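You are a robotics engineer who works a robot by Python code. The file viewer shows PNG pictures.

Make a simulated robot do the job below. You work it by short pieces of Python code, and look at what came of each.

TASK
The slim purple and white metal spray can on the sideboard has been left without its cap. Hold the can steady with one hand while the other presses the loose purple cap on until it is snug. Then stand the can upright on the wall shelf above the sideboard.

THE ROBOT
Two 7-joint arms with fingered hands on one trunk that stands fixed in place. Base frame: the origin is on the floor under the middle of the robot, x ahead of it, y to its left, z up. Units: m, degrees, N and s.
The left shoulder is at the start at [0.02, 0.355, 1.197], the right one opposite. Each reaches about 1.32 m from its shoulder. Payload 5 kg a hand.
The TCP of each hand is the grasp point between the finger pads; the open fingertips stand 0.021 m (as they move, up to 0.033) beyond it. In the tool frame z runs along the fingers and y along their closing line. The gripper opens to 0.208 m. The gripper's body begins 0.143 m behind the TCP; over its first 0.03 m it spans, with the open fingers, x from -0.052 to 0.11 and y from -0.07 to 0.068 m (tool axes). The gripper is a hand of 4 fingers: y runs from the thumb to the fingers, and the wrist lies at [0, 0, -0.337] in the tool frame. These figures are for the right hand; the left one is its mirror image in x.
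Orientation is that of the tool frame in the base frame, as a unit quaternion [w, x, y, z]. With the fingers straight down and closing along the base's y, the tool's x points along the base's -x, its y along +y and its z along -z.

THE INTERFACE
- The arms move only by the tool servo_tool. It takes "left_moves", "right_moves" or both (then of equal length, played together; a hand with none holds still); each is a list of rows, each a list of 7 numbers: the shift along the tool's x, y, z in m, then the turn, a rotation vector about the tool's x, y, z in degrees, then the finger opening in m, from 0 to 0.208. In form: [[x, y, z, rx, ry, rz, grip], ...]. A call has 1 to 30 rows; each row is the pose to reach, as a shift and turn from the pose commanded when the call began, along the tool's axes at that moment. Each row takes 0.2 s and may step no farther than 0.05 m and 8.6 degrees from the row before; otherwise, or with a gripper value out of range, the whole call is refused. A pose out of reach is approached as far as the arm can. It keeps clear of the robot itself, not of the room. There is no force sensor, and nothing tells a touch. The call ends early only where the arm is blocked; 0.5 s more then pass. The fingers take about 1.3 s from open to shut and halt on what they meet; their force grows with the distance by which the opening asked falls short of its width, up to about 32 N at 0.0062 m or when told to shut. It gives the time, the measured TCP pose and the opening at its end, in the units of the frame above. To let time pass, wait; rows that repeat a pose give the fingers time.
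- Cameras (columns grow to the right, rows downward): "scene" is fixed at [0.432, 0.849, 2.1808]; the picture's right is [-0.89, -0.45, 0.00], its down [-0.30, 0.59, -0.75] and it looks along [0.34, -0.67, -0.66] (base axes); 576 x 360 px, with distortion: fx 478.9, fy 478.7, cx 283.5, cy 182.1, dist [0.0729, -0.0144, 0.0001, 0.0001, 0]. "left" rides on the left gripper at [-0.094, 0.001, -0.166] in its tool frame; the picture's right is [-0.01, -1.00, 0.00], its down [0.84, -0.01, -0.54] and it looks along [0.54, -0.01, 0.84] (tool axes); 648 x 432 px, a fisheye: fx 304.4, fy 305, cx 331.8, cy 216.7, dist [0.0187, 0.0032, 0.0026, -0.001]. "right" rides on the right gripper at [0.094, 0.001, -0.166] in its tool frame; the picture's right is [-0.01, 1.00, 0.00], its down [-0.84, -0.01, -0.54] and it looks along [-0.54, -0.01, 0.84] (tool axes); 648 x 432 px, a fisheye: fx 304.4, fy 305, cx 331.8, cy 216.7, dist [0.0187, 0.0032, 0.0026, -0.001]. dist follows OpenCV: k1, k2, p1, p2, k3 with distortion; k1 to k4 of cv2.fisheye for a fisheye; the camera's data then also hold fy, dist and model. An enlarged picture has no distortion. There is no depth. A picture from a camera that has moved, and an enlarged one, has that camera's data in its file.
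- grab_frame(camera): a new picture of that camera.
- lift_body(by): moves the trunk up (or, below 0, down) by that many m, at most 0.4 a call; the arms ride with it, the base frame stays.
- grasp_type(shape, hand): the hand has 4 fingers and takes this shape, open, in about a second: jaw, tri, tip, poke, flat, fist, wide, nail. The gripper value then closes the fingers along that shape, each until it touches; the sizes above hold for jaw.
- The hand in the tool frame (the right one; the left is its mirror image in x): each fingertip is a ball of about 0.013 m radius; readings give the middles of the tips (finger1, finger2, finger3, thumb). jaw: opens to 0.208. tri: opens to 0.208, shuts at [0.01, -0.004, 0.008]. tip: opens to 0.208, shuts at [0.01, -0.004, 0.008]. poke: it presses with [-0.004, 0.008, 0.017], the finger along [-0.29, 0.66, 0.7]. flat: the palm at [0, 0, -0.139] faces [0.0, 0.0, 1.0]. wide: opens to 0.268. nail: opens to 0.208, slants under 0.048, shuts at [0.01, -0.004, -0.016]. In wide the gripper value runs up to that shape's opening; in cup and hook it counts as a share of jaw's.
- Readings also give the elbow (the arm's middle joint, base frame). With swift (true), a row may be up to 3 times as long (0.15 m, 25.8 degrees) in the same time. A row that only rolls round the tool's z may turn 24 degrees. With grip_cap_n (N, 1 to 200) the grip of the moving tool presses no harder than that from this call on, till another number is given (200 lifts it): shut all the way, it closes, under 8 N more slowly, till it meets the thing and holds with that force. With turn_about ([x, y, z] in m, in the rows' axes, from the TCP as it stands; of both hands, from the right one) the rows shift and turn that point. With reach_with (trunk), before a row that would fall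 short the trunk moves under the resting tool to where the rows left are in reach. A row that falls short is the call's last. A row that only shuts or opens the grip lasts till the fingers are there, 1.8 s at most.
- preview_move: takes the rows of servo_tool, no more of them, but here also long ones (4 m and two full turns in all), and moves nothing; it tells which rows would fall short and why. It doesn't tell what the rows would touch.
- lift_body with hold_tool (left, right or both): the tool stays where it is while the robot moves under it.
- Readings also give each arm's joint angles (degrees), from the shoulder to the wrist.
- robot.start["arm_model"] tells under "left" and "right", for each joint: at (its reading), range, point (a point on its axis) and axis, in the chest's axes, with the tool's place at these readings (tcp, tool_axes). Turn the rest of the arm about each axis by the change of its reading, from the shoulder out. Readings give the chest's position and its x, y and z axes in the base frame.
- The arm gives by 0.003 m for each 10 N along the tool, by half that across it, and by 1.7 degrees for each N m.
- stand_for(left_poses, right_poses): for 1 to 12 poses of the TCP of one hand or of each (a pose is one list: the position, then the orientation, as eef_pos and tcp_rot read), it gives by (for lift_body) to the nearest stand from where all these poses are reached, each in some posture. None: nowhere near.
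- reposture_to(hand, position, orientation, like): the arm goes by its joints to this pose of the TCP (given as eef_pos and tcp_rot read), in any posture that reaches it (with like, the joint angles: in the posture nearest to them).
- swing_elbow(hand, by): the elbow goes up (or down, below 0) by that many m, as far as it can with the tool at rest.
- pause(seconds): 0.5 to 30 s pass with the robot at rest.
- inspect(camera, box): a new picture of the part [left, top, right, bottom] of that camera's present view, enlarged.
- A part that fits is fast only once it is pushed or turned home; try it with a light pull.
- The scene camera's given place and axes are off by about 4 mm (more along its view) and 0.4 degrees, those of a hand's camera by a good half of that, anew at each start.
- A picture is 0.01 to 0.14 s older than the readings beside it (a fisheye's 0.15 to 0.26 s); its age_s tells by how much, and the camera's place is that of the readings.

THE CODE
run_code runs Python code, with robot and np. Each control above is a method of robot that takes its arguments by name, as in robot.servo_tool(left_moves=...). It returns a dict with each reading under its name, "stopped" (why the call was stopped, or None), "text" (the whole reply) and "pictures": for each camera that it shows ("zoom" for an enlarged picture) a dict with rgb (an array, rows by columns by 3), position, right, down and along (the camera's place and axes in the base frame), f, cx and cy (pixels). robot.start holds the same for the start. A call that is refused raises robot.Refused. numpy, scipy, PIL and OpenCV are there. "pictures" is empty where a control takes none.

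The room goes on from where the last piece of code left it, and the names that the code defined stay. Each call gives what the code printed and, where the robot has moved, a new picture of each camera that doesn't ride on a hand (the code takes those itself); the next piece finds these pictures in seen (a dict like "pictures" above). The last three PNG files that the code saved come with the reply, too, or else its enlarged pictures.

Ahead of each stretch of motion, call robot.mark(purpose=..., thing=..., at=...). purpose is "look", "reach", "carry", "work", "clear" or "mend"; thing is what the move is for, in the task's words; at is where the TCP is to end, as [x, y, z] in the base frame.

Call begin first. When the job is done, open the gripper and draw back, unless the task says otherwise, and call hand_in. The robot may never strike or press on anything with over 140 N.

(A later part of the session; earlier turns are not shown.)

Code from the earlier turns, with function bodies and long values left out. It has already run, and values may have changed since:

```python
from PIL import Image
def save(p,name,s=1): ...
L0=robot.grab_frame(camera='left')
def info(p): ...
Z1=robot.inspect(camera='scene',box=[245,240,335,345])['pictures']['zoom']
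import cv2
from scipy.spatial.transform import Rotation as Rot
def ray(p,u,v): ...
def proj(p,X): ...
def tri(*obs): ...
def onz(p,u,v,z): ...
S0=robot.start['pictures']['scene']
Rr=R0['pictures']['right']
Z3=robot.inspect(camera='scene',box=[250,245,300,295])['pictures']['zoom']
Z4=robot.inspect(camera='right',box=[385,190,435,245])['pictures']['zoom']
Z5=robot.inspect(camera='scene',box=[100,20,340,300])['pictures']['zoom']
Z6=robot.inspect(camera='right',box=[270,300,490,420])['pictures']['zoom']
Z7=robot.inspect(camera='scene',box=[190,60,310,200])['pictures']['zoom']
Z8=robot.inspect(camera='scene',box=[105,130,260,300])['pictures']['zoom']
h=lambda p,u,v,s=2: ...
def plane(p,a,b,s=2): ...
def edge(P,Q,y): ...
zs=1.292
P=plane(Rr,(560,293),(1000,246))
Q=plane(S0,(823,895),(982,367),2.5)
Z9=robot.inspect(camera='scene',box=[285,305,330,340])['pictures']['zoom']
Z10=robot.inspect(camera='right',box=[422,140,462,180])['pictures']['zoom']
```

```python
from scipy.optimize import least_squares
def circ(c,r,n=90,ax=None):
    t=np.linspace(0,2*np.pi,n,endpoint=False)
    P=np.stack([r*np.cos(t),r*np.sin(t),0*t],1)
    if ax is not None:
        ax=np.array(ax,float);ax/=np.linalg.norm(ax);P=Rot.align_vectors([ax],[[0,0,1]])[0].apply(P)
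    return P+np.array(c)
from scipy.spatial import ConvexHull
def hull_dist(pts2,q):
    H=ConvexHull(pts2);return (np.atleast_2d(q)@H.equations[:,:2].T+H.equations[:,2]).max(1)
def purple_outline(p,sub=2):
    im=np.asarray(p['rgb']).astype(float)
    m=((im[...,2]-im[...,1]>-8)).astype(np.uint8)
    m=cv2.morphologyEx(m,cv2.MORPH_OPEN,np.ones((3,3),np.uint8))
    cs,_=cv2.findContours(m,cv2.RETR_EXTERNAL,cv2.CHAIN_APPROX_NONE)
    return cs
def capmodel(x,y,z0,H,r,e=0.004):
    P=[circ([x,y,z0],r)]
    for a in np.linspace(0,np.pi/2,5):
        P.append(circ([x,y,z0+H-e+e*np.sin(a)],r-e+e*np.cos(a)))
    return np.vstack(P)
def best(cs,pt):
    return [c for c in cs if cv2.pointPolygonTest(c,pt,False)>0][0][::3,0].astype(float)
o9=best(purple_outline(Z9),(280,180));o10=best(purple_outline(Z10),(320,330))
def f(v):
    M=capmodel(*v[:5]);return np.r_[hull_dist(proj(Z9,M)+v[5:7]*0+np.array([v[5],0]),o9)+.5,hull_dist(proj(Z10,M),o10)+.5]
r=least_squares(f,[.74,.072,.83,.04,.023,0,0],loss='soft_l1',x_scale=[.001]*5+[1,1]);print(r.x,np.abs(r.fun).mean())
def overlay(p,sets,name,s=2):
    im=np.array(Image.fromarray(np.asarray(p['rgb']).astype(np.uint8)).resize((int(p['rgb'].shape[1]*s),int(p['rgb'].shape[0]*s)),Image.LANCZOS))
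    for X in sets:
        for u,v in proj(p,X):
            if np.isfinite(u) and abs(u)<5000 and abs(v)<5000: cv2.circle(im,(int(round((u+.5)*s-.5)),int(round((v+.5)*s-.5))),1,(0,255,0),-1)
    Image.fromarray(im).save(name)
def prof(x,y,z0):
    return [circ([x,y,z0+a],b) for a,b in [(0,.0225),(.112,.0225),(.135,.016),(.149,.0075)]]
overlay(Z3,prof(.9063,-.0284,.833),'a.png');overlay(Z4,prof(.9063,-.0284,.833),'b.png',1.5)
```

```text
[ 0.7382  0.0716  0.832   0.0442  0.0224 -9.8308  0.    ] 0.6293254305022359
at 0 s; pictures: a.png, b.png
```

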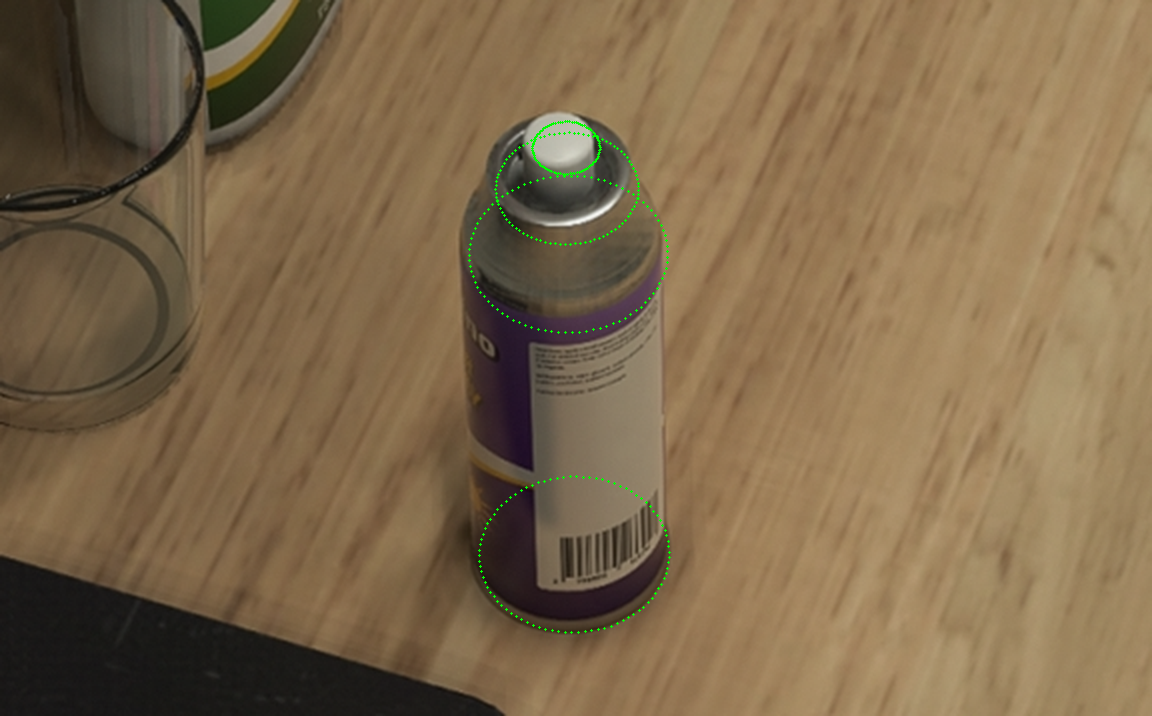

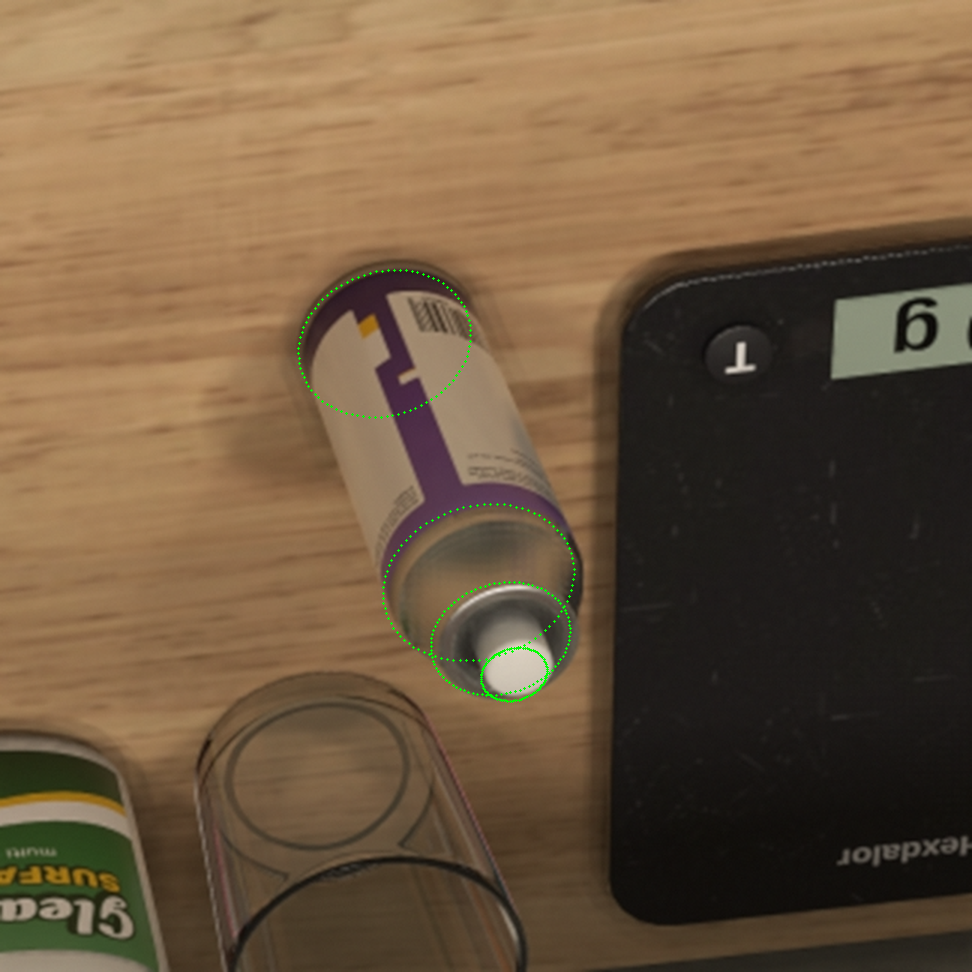

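```python
from scipy.spatial.transform import Slerp
def q2R(q): return Rot.from_quat([q[1],q[2],q[3],q[0]])
def R2q(R): q=R.as_quat();return [float(q[3]),float(q[0]),float(q[1]),float(q[2])]
def Rside(yaw,pitch):
    y,p=np.radians([yaw,pitch]);z=np.array([np.cos(p)*np.cos(y),np.cos(p)*np.sin(y),-np.sin(p)]);x=np.array([np.sin(p)*np.cos(y),np.sin(p)*np.sin(y),np.cos(p)])
    return Rot.from_matrix(np.stack([x,np.cross(z,x),z],1))
def Rtop(a):
    a=np.radians(a);x=-np.array([np.cos(a),np.sin(a),0]);z=np.array([0,0,-1.])
    return Rot.from_matrix(np.stack([x,np.cross(z,x),z],1))
st=robot.start
cmd={h_:[np.array(st[h_+'_eef_pos']),q2R(st[h_+'_tcp_rot']),0.208] for h_ in('left','right')}
def rows(hand,poses):
    p0,R0_,_=cmd[hand]
    return [[*map(float,R0_.inv().apply(p-p0)),*map(float,np.degrees((R0_.inv()*R).as_rotvec())),float(g)] for p,R,g in poses]
def ease(n,k=0.2):
    t=(np.arange(n)+.5)/n;v=np.minimum(1,np.minimum(t,1-t)/k+0.08);return np.cumsum(v)/v.sum()
def bez(P,s):
    P=[np.array(p,float) for p in P]
    while len(P)>1:P=[a+(b-a)*s for a,b in zip(P,P[1:])]
    return P[0]
def path(start,P,R1,g1,n,rs=(0,1),gs=(0,1),k=0.2):
    p0,R0_,g0=start;out=[];dv=(R0_.inv()*R1).as_rotvec()
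    ss=np.linspace(0,1,400);B=np.array([bez([p0]+list(P),s) for s in ss]);L=np.r_[0,np.cumsum(np.linalg.norm(np.diff(B,axis=0),axis=1))]
    for s in ease(n,k):
        p=bez([p0]+list(P),np.interp(s*L[-1],L,ss) if L[-1]>1e-9 else s)
        a=np.clip((s-rs[0])/(rs[1]-rs[0]),0,1);b=np.clip((s-gs[0])/(gs[1]-gs[0]),0,1)
        out.append((p,R0_*Rot.from_rotvec(dv*a),g0+(g1-g0)*b))
    return out
def steps(hand,poses):
    pr=[tuple(cmd[hand])]+poses
    return max(np.linalg.norm(b[0]-a[0]) for a,b in zip(pr,pr[1:])),max(np.degrees((a[1].inv()*b[1]).magnitude()) for a,b in zip(pr,pr[1:]))
last=st
def show(r):
    print('t',r['time'],'stopped',r['stopped'])
    for h_ in('left','right'):
        p=np.array(r[h_+'_eef_pos']);R=q2R(r[h_+'_tcp_rot'])
        print(h_,p,'err',p-cmd[h_][0],'rot err',np.degrees((R*cmd[h_][1].inv()).as_rotvec()),'gap',r[h_+'_finger_gap'],'\n  tips',r[h_+'_fingertips'],'\n  q',r[h_+'_joint angles'],'elbow',r[h_+'_elbow'])
def go(left=None,right=None,**kw):
    global last
    a={}
    if left:a['left_moves']=rows('left',left)
    if right:a['right_moves']=rows('right',right)
    r=robot.servo_tool(**a,**kw)
    if left:cmd['left']=list(left[-1])
    if right:cmd['right']=list(right[-1])
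    last=r;show(r)
    if r['stopped']:print(r['text'])
    return r
def prev(left=None,right=None):
    a={}
    if left:a['left_moves']=rows('left',left)
    if right:a['right_moves']=rows('right',right)
    print(robot.preview_move(**a)['text'])
CAN=np.array([0.906,-0.028,0.832]);CAP=np.array([0.739,0.0716,0.832])
RG=Rside(35,12);LG=Rtop(110)
gR=CAN+[0,0,0.066]
preR=gR-0.11*RG.apply([0,0,1])+[0,0,0.01]
preL=CAP+[0,0,0.125]
pr=path(cmd['right'],[[0.62,-0.25,1.10],preR],RG,0.09,28,rs=(0,.95),gs=(0.1,.8),k=.15)
pl=path(cmd['left'],[[0.70,0.12,1.25],preL],LG,0.06,28,rs=(0,.9),gs=(0.1,.8),k=.15)
print(preR,steps('right',pr),steps('left',pl))
prev(pl,pr)
print(robot.stand_for(left_poses=[[*map(float,preL),*R2q(LG)],[0.82,-0.04,0.98,*R2q(LG)]],right_poses=[[*map(float,gR),*R2q(RG)],[1.01,0.09,1.36,*R2q(Rside(15,12))]])['text'])
```

```text
[ 0.8179 -0.0897  0.9309] (np.float64(0.02760533134687159), np.float64(6.5849354341523325)) (np.float64(0.027391089551135152), np.float64(4.99896490121623))
every row is in reach
left fingertips at the last pose, as now bent (base frame): [[0.622, 0.059, 0.95], [0.642, 0.004, 0.951], [0.861, 0.084, 0.951], [0.842, 0.139, 0.951]]
right fingertips at the last pose, as now bent (base frame): [[0.897, -0.176, 0.959], [0.887, -0.183, 0.902], [0.754, 0.007, 0.901], [0.763, 0.014, 0.958]]
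by: 0.0
at 0 s; pictures: scene
```

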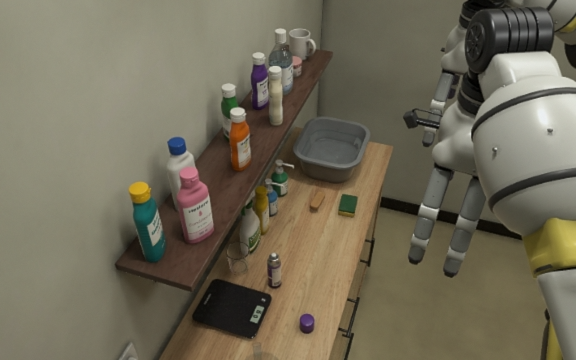

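```python
robot.mark(purpose='reach',thing='spray can (right hand) and loose purple cap (left hand)',at=[float(x) for x in preR])
r=go(pl,pr)
L1=robot.grab_frame(camera='left')['pictures']['left'];R1=robot.grab_frame(camera='right')['pictures']['right']
save(L1,'l.png',2);save(R1,'r.png',2)
print(info(L1));print(info(R1))
```

```text
t 6.3 stopped None
left [0.7417 0.0716 0.9596] err [0.0027 0.     0.0026] rot err [-0.1315 -0.1878  0.0441] gap 0.0592 
  tips [[-0.029, 0.0419, 0.0082], [0.0293, 0.0422, 0.0083], [0.0294, -0.0421, 0.0082], [-0.0287, -0.0422, 0.0082]] 
  q [123.4, 9.6, -129.0, 83.5, -50.2, 67.0, 73.8] elbow [0.4553, 0.4122, 1.4552]
right [ 0.8168 -0.0898  0.9308] err [-0.0011 -0.0001 -0.0001] rot err [-0.2169 -0.2327  0.1247] gap 0.09 
  tips [[0.0289, 0.0569, 0.0084], [-0.0292, 0.0569, 0.0078], [-0.0289, -0.0577, 0.0081], [0.0288, -0.0582, 0.0085]] 
  q [103.2, 38.4, -131.7, 118.1, 153.9, 45.0, 36.8] elbow [0.4331, -0.65, 1.2704]
{'position': [0.7085, 0.1613, 1.1246], 'right': [0.9351, 0.3544, 0.0019], 'down': [0.2975, -0.7878, 0.5394], 'along': [0.1927, -0.5038, -0.8421], 'f': 304.4, 'cx': 331.8, 'cy': 216.7, 'fy': 305.0, 'dist': [0.0187, 0.0032, 0.0026, -0.001], 'model': 'fisheye', 'age_s': 0.188}
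{'position': [0.7001, -0.1733, 1.0576], 'right': [0.5726, -0.8198, -0.0072], 'down': [-0.5771, -0.3969, -0.7137], 'along': [0.5823, 0.4128, -0.7004], 'f': 304.4, 'cx': 331.8, 'cy': 216.7, 'fy': 305.0, 'dist': [0.0187, 0.0032, 0.0026, -0.001], 'model': 'fisheye', 'age_s': 0.162}
at 6 s; pictures: scene, l.png, r.png
```

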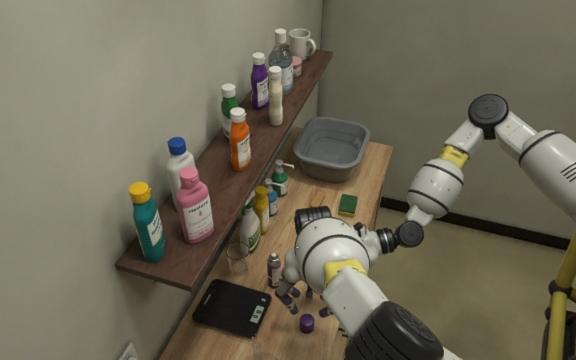

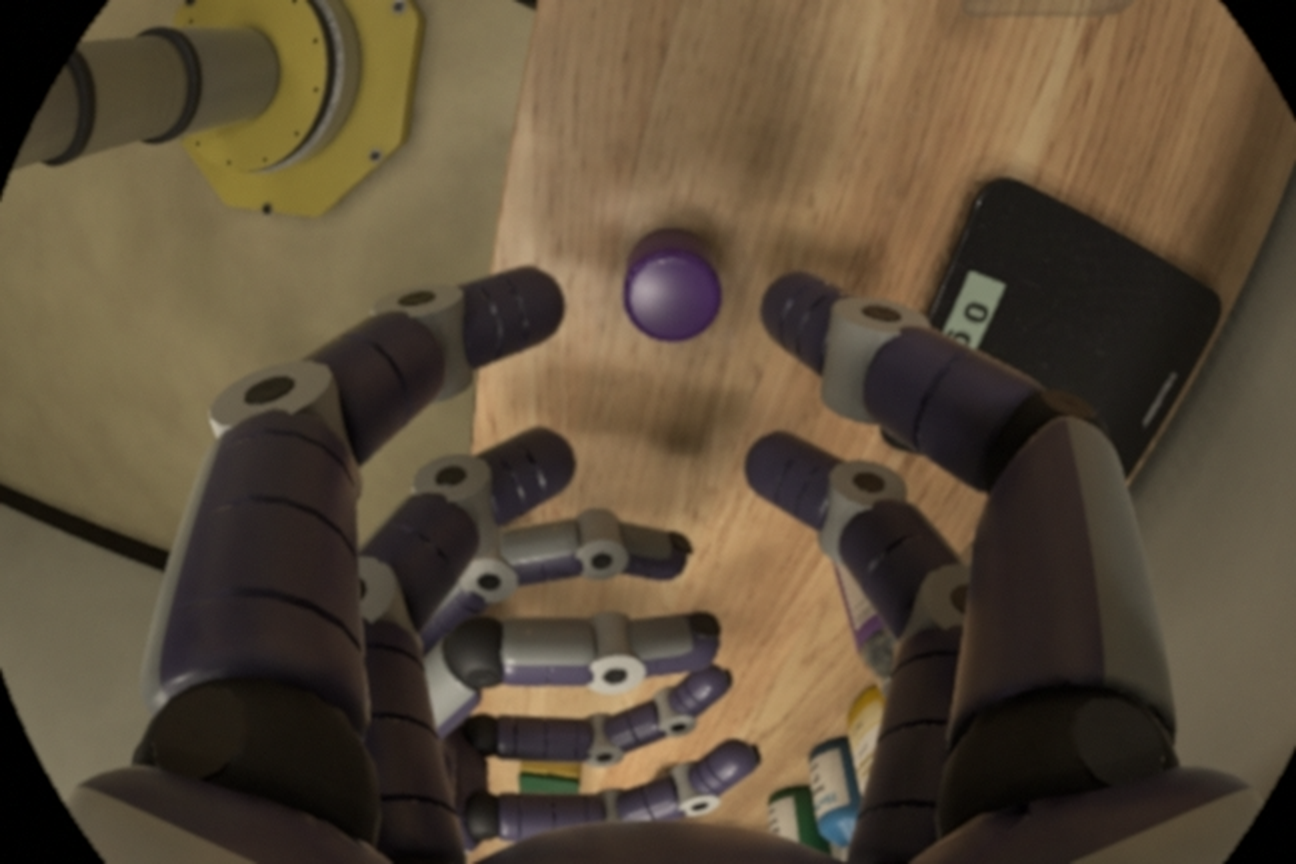

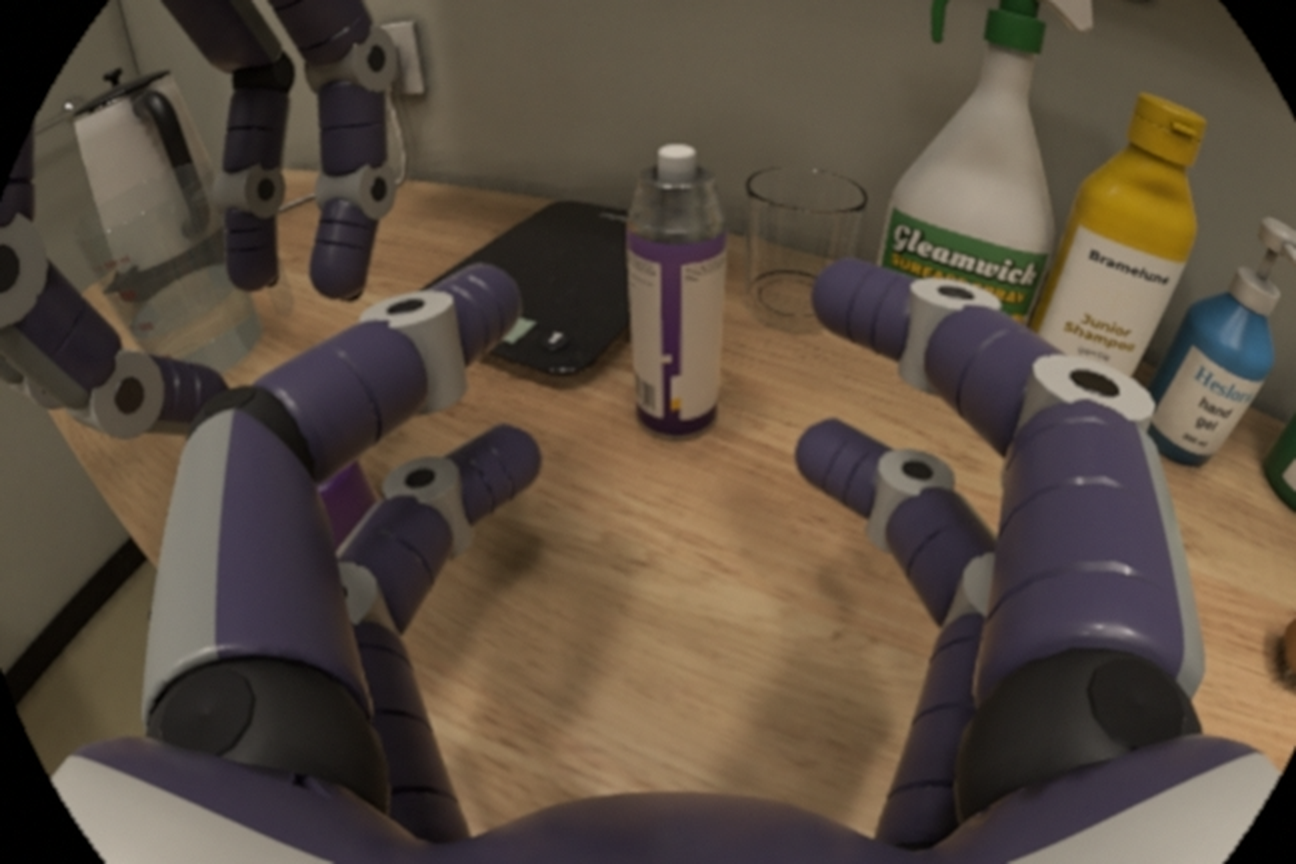

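```python
A1=robot.inspect(camera='right',box=[260,65,420,225])['pictures']['zoom']
B1=robot.inspect(camera='left',box=[296,103,376,183])['pictures']['zoom']
for z in (A1,B1):print(info(z),z['rgb'].shape)
def prof(x,y,z0):
    return [circ([x,y,z0+a],b) for a,b in [(0,.0228),(.117,.0228),(.139,.0165),(.151,.0075)]]
overlay(A1,prof(*CAN),'a.png',2)
overlay(B1,[circ(CAP,.0226),circ(CAP+[0,0,.040],.0226)],'b.png',1.5)
save(A1,'c.png',2)
```

```text
{'position': [0.7001, -0.1733, 1.0576], 'right': [0.5726, -0.8198, -0.0072], 'down': [-0.5771, -0.3969, -0.7137], 'along': [0.5823, 0.4128, -0.7004], 'f': 1108.0, 'cx': 288.9, 'cy': 616.4, 'age_s': 0.162} (648, 648, 3)
{'position': [0.7085, 0.1613, 1.1246], 'right': [0.9351, 0.3544, 0.0019], 'down': [0.2975, -0.7878, 0.5394], 'along': [0.1927, -0.5038, -0.8421], 'f': 2298.6, 'cx': 290.5, 'cy': 902.5, 'age_s': 0.188} (648, 648, 3)
at 6 s; pictures: a.png, b.png, c.png
```

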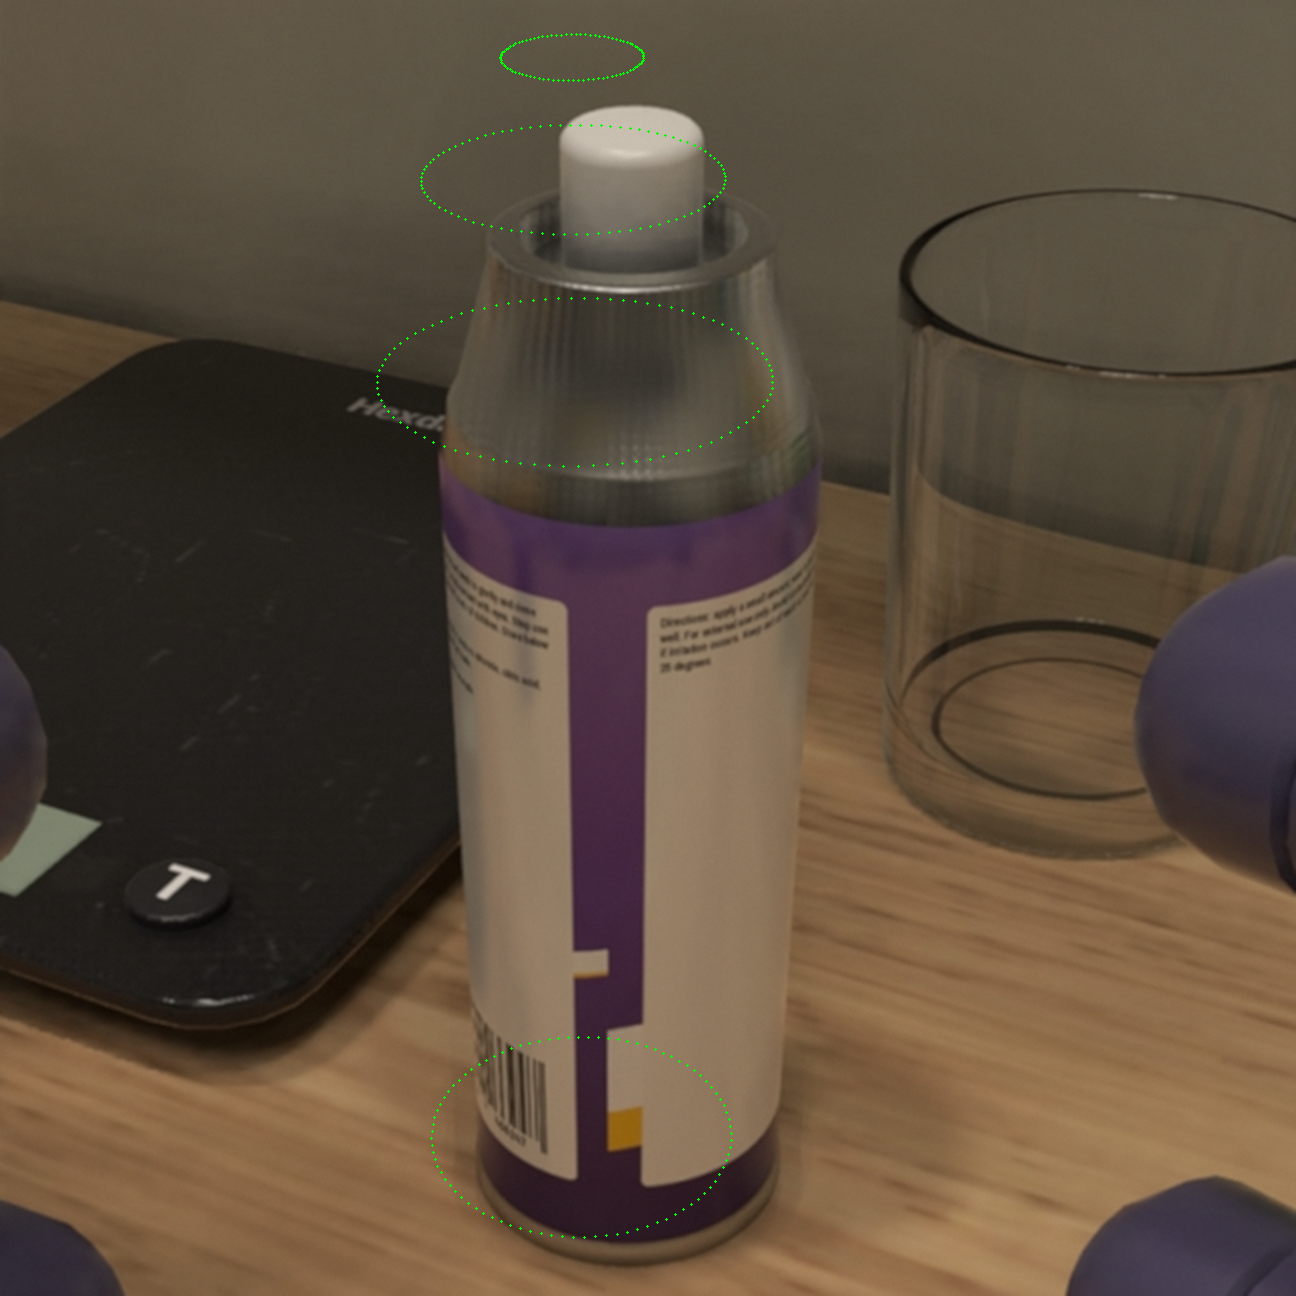

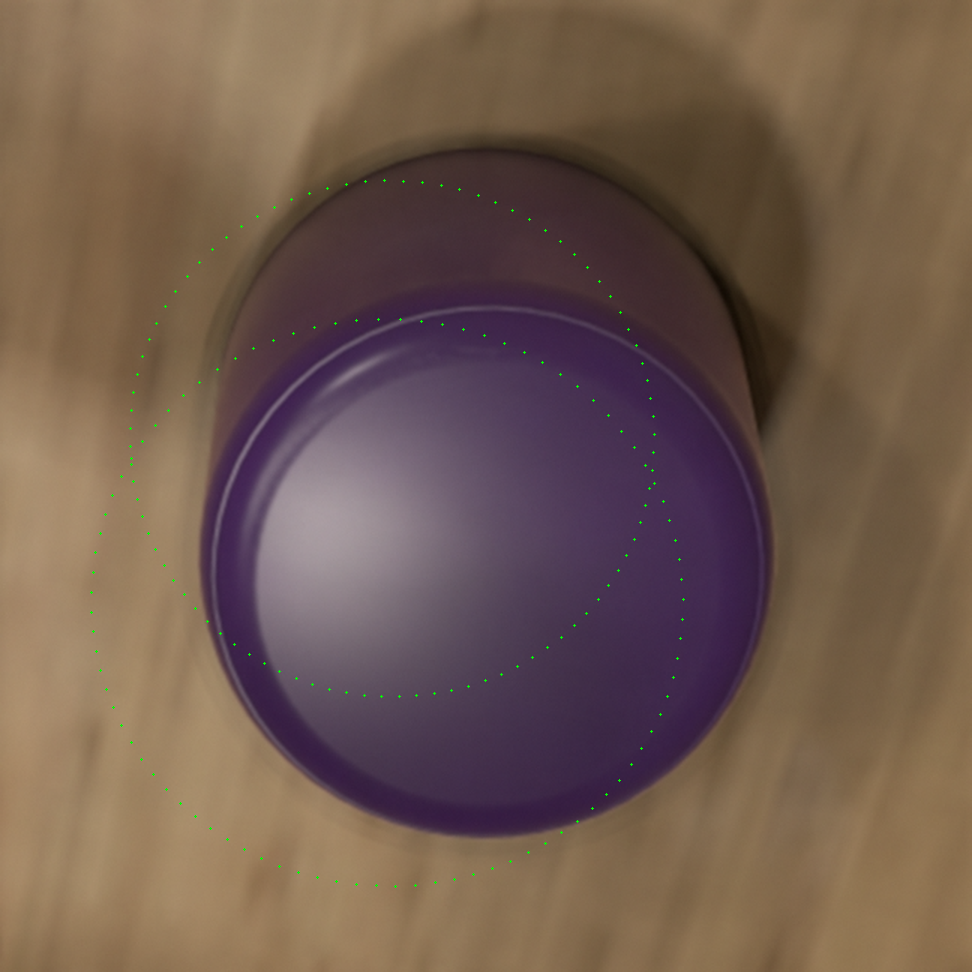

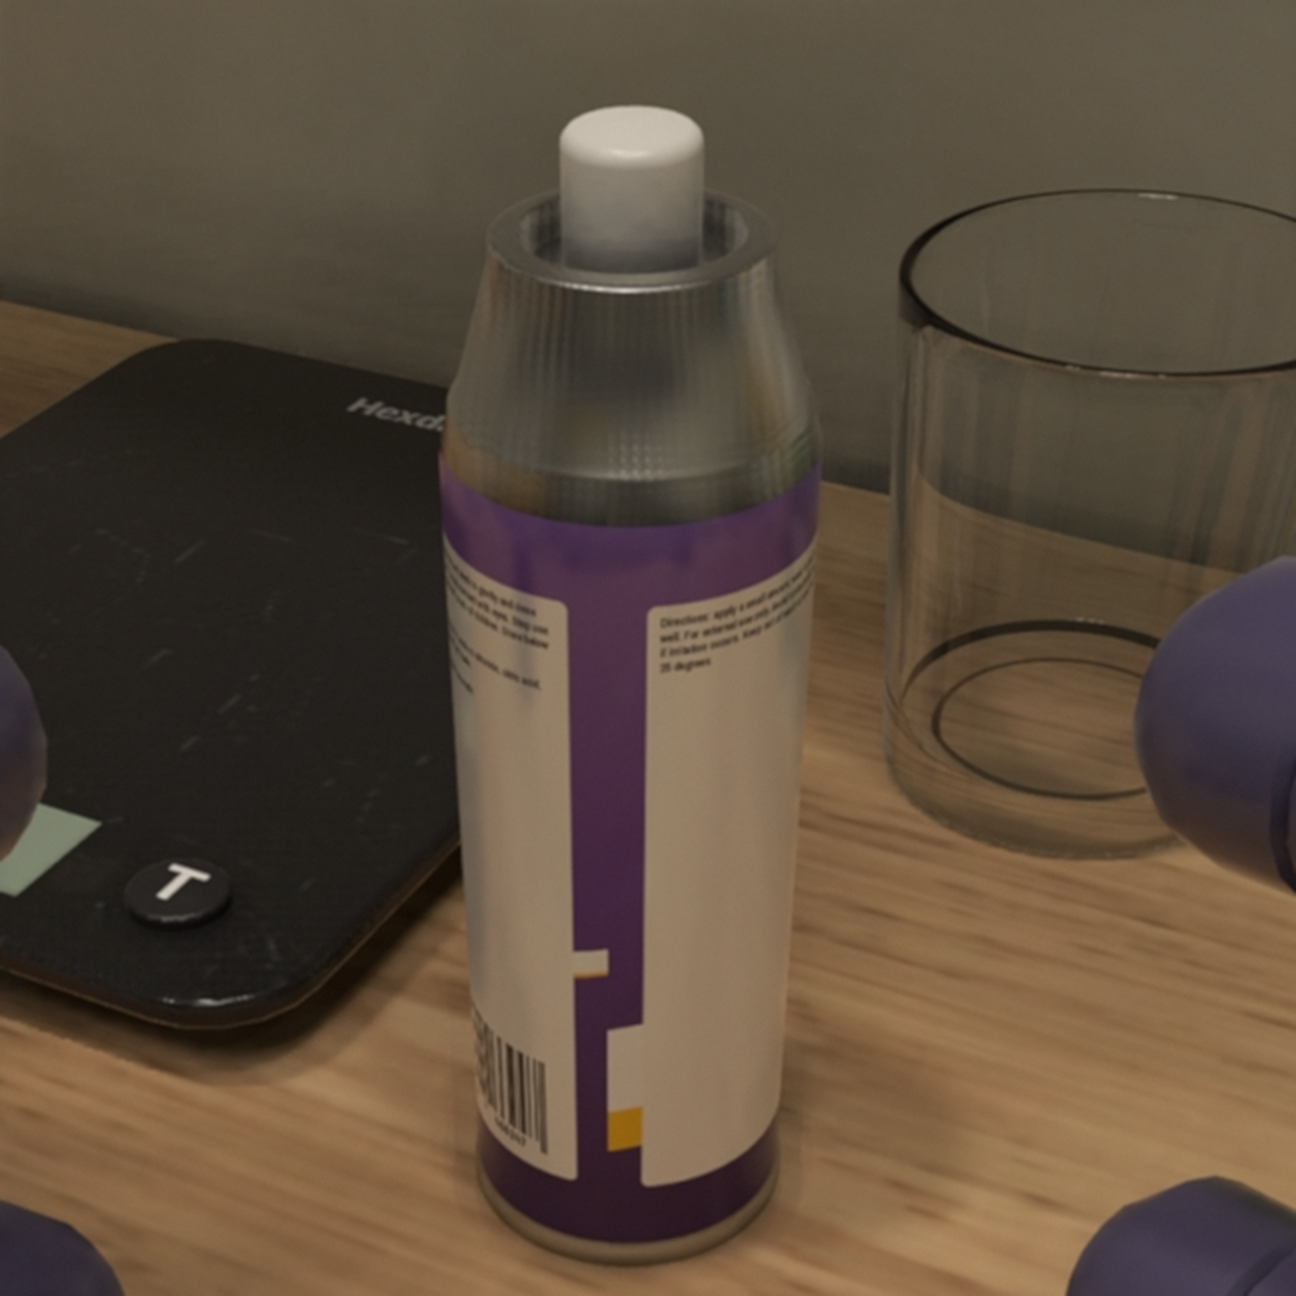

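```python
def pose(r,hand): return np.array(r[hand+'_eef_pos']),q2R(r[hand+'_tcp_rot'])
def tipsW(r,hand):
    p,R=pose(r,hand);return p+R.apply(np.array(r[hand+'_fingertips']))
def ball(p,c,rad=.013):
    return circ(c,rad,40,ax=c-np.array(p['position']))
r1=last
A2=robot.inspect(camera='right',box=[204,100,464,300])['pictures']['zoom']
B2=robot.inspect(camera='left',box=[204,100,464,300])['pictures']['zoom']
overlay(A2,[ball(A2,c) for c in tipsW(r1,'right')],'a.png',2)
overlay(B2,[ball(B2,c) for c in tipsW(r1,'left')]+[ball(B2,c) for c in tipsW(r1,'right')],'b.png',2)
for nm,p,hd,r_ in(('A2',A2,'right',r1),('B2',B2,'left',r1),('R0',Rr,'right',st),('L0',L0['pictures']['left'],'left',st)):
    P_,R_=pose(r_,hd);print(nm,R_.inv().apply(p['position']-P_),R_.inv().apply(p['along']),R_.inv().apply(p['right']))
```

```text
A2 [ 0.0944  0.0018 -0.1666] [-0.5376 -0.0064  0.8432] [-0.0131  0.9999 -0.0007]
B2 [-0.0951  0.0001 -0.1653] [ 0.5366 -0.0064  0.8439] [-0.0124 -0.9999  0.0004]
R0 [ 0.0963  0.0025 -0.1667] [-0.5398 -0.008   0.8418] [-0.0144  0.9999  0.0002]
L0 [-0.0947  0.0023 -0.1667] [ 0.5363 -0.0111  0.844 ] [-0.0159 -0.9999 -0.003 ]
at 6 s; pictures: a.png, b.png
```

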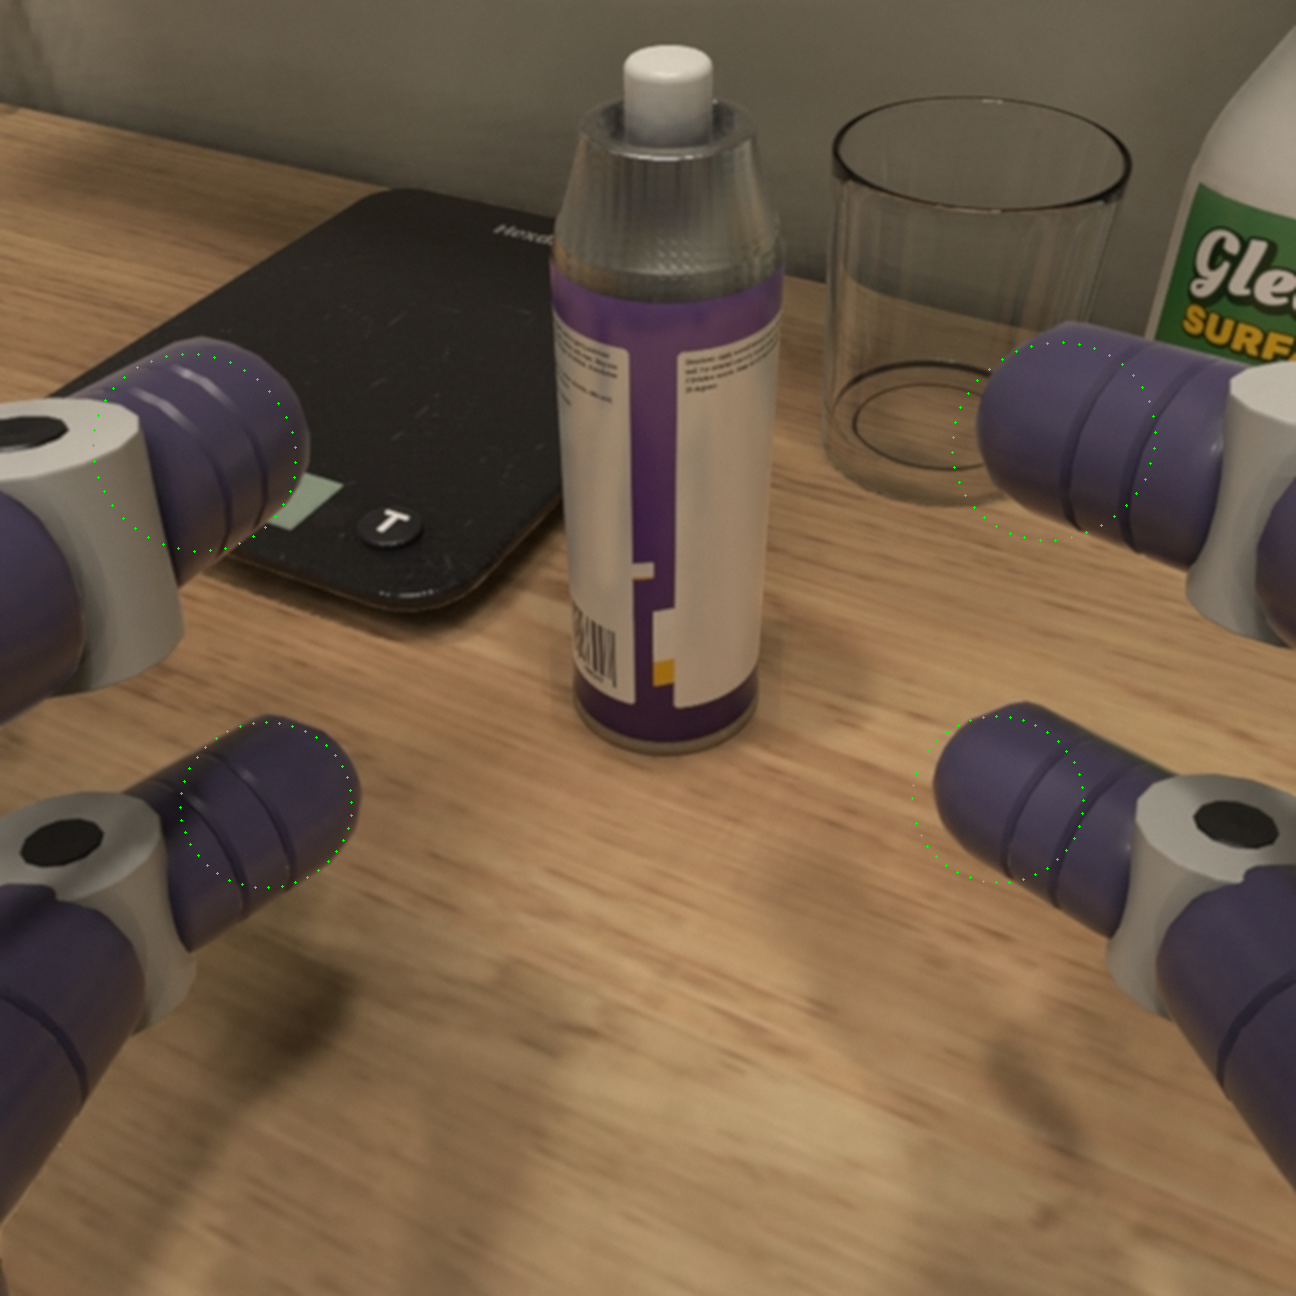

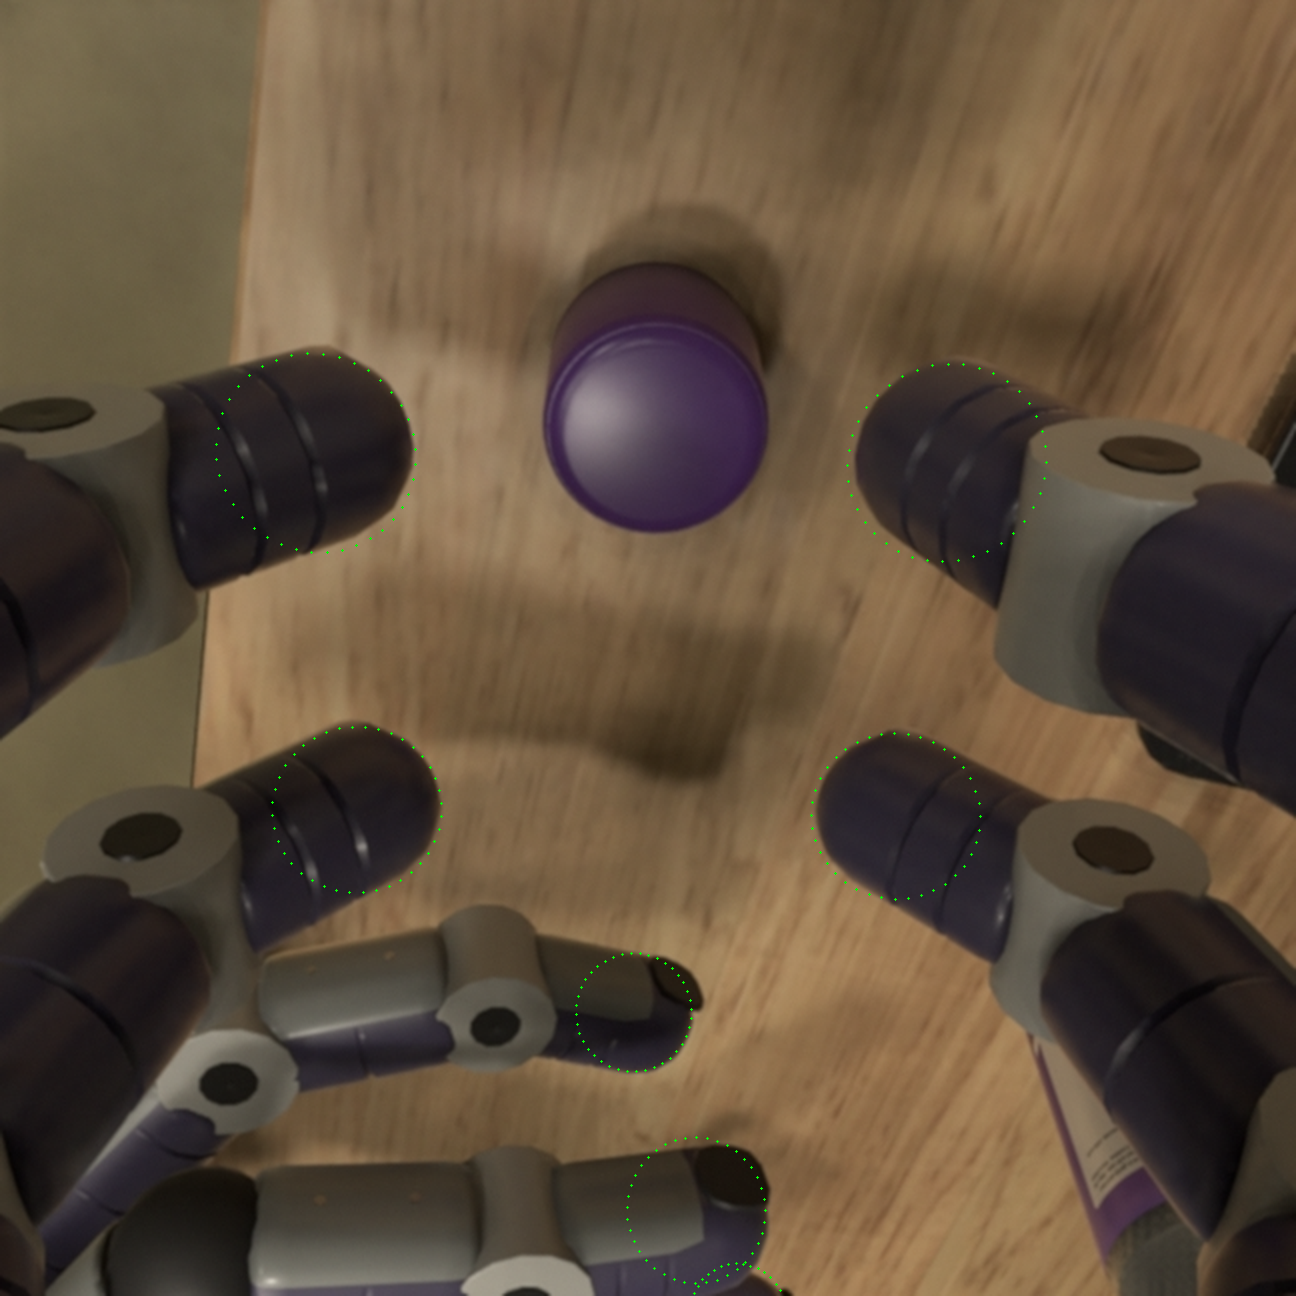

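```python
def adj(p,e):  # e: shift(3, camera axes, m), rot(3, camera axes, rad)
    M=np.stack([p['right'],p['down'],p['along']],1);q=dict(p)
    M2=M@Rot.from_rotvec(e[3:6]).as_matrix()
    q['position']=np.array(p['position'])+M@e[:3];q['right'],q['down'],q['along']=M2.T
    return q
def px(pts,s): return (np.array(pts,float)+.5)/s-.5
o_b1=px([(485,148),(200,560),(774,560),(487,838),(224,365),(746,360),(300,222),(680,228),(280,758),(690,762)],1.5)
Pn=['cx','cy','kx','ky','zt','Hn','Hc','rc','rk','Hp','Tx','Ty','Tz']
def unpack(v):
    d=dict(zip(Pn,v));n=len(Pn)
    for i,k in enumerate(['eS','eR','eL','nR0','nR1','nL1']):d[k]=v[n+6*i:n+6*i+6]
    return d
def fb(v):
    d=unpack(v);S=lambda p:adj(p,d['eS']);R0_=lambda p:adj(p,d['eR']+d['nR0']);R1_=lambda p:adj(p,d['eR']+d['nR1']);L1_=lambda p:adj(p,d['eL']+d['nL1'])
    out=[]
    noz=[d['cx'],d['cy'],d['zt']+d['Hn']];T=[d['Tx'],d['Ty'],d['Tz']]
    out+=[(proj(S(Z3),noz)[0]-px((559,138),2))/1.,(proj(R0_(Z4),noz)[0]-px((517,666),1.5))/1,(proj(R1_(A1),noz)[0]-px((632,129),2))/1]
    out+=[(proj(S(Z1),T)[0]-(197.5,205.3))/.7,(proj(R0_(Z4),T)[0]-px((740,358),1.5))/1,(proj(R1_(A1),T)[0]-px((181,880),2))/1.5]
    bot=circ([d['cx'],d['cy'],d['zt']+.001],d['rc']);top=circ([d['cx'],d['cy'],d['zt']+d['Hp']],d['rc'])
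    out+=[hull_dist(proj(R1_(A1),bot),px([(627,1263),(475,1150),(781,1150)],2)),hull_dist(proj(R1_(A1),top),px([(630,526),(439,440),(822,440)],2))]
    out+=[hull_dist(proj(S(Z3),bot),px([(570,631),(472,555),(669,550)],2)),hull_dist(proj(S(Z3),top),px([(562,317),(461,240),(661,238)],2))]
    out+=[hull_dist(proj(R0_(Z4),bot),px([(390,261),(301,335)],1.5)),hull_dist(proj(R0_(Z4),top),px([(490,507),(385,598)],1.5))]
    M=capmodel(d['kx'],d['ky'],d['zt'],d['Hc'],d['rk'])
    out+=[(hull_dist(proj(S(Z9),M),o9[::10])+.5)/2,(hull_dist(proj(R0_(Z10),M),o10[::8])+.5)/2,hull_dist(proj(L1_(B1),M),o_b1)/2]
    # fingertips seen offsets (pixels of the enlarged pictures)
    tR=tipsW(r1,'right');tL=tipsW(r1,'left')
    out+=[((proj(adj(A2,d['eR']),tR)-proj(A2,tR)).mean(0)-np.array([7.5,-4]))/1.5,((proj(adj(B2,d['eL']),tL)-proj(B2,tL)).mean(0)-np.array([0.5,-1]))/1.5]
    out+=[d['eS']/np.r_[.003,.003,.005,[np.radians(.3)]*3],d['eR']/np.r_[[.0017]*3,[np.radians(.17)]*3],d['eL']/np.r_[[.0017]*3,[np.radians(.17)]*3]]
    out+=[d[k]/np.r_[[.0008]*3,[np.radians(.12)]*3] for k in('nR0','nR1','nL1')]
    return np.concatenate(out)
v0=np.r_[.91,-.034,.745,.076,.83,.149,.044,.0228,.0226,.115,.9,.058,.852,np.zeros(36)]
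rb=least_squares(fb,v0,x_scale=.001,loss='soft_l1');D=unpack(rb.x)
sd=np.sqrt(np.diag(np.linalg.inv(rb.jac.T@rb.jac)))
for i,k in enumerate(Pn):print(k,round(D[k],4),round(sd[i],4))
for k in ['eS','eR','eL','nR0','nR1','nL1']:print(k,D[k][:3],np.degrees(D[k][3:]))
print(np.round(rb.fun,1))
```

```text
cx 0.9134 0.0012
cy -0.029 0.001
kx 0.7456 0.001
ky 0.0731 0.0009
zt 0.82 0.0016
Hn 0.1536 0.0008
Hc 0.0436 0.0009
rc 0.0232 0.0002
rk 0.0229 0.0002
Hp 0.1191 0.0007
Tx 0.9091 0.0014
Ty 0.0585 0.0012
Tz 0.8418 0.0017
eS [ 0.      0.0005 -0.0007] [-0.1418 -0.1336  0.18  ]
eR [-0.0012  0.0011 -0.0002] [-0.0014 -0.2092  0.1186]
eL [-0.     -0.0001  0.0021] [-0.0295 -0.0642 -0.0358]
nR0 [ 0.0002  0.0001 -0.0001] [-0.0139  0.0078  0.025 ]
nR1 [ 0.0003 -0.0004 -0.    ] [ 0.047  -0.014   0.0297]
nL1 [-0.0005 -0.0003  0.0003] [ 0.0053 -0.0755 -0.0201]
[ 0.1  0.2  0.   2.4  0.2  0.3 -1.6 -0.7 -0.4 -0.3 -1.   0.1  0.5  3.
  3.6  0.3 -0.5 -1.2 -0.1  0.6  0.8 -0.3 -0.5 -1.4 -0.1 -0.7 -1.6  1.1
  0.2 -0.   0.6  0.2 -0.8 -1.8 -0.5  0.3 -0.   0.1 -0.1 -0.  -0.9 -0.4
  0.  -0.  -0.5 -0.1 -0.1  0.2  0.3  0.1  0.1  0.2 -0.2 -0.7 -0.  -0.2
 -0.2 -0.1  0.2 -0.1 -0.2 -0.1  0.4 -0.4 -0.8 -0.  -0.7 -0.5 -1.6 -0.4
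  1.2  2.1  0.1  1.4  0.9  0.8 -0.6  0.3  0.3  0.2  0.   0.2 -0.1 -0.5
 -0.4  0.6 -0.7  0.6 -0.1 -0.  -1.2  0.7 -0.  -0.   1.2 -0.2 -0.4 -0.2
  0.2  0.2 -0.1 -0.1  0.1  0.2  0.4 -0.5 -0.   0.4 -0.1  0.2 -0.6 -0.4
  0.4  0.  -0.6 -0.2]
at 6 s; pictures: none, as the robot has not moved
```

```python
cmd['left'][0]=cmd['left'][0]+[.0012,.0008,.0018];cmd['right'][0]=cmd['right'][0]+[-.0005,0,0]
zt=0.820
CAN=np.array([D['cx'],D['cy'],zt]);CAP=np.array([D['kx'],D['ky'],zt])
print('scale corner',[onz(adj(A1,D['eR']),*px(q,2),0.832) for q in[(200,1022),(330,965),(0,965)]])
RG=Rside(35,9);zr=RG.apply([0,0,1])
gR=CAN+[0,0,0.0665]-0.006*zr
gL=CAP+[0,0,0.039]
pr=path(cmd['right'],[gR-0.05*zr+[0,0,.004],gR],RG,0.072,9,k=.35,gs=(0,.7))
pl=path(cmd['left'],[gL+[0,0,.05],gL],LG,0.042,9,k=.35,gs=(0,.7))
robot.mark(purpose='reach',thing='spray can (right hand) and loose purple cap (left hand)',at=[float(x) for x in gR])
r2=go(pl,pr)
A3=robot.inspect(camera='right',box=[204,40,464,300])['pictures']['zoom']
B3=robot.inspect(camera='left',box=[244,110,424,290])['pictures']['zoom']
def prof(x,y,z0):
    return [circ([x,y,z0+a],b) for a,b in [(0.001,.0232),(.119,.0232),(.1536,.0075)]]
overlay(adj(A3,D['eR']),prof(*CAN),'a.png',1.5)
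overlay(adj(B3,D['eL']),[circ(CAP,.0229),circ(CAP+[0,0,.0396],.0229)],'b.png',1.5)
```

```text
scale corner [array([0.8905, 0.0389, 0.832 ]), array([0.9139, 0.0311, 0.832 ]), array([0.883 , 0.0766, 0.832 ])]
t 8.7 stopped None
left [0.7455 0.0698 0.8584] err [-0.0001 -0.0033 -0.0006] rot err [-0.1315 -0.1878  0.0441] gap 0.0412 
  tips [[-0.0294, 0.0339, 0.0075], [0.03, 0.0343, 0.0088], [0.0299, -0.0328, 0.0084], [-0.029, -0.034, 0.0096]] 
  q [115.6, 9.6, -128.8, 83.8, -57.5, 62.5, 77.1] elbow [0.4887, 0.4143, 1.3957]
right [ 0.909  -0.0319  0.8884] err [0.0005 0.0005 0.001 ] rot err [ 0.0067 -0.1483  0.1798] gap 0.0715 
  tips [[0.0287, 0.0497, 0.0075], [-0.0294, 0.0489, 0.008], [-0.0279, -0.0496, 0.0082], [0.0286, -0.0494, 0.0085]] 
  q [94.4, 29.3, -126.6, 101.2, 148.1, 42.0, 43.0] elbow [0.4784, -0.5807, 1.2084]
at 9 s; pictures: scene, a.png, b.png
```

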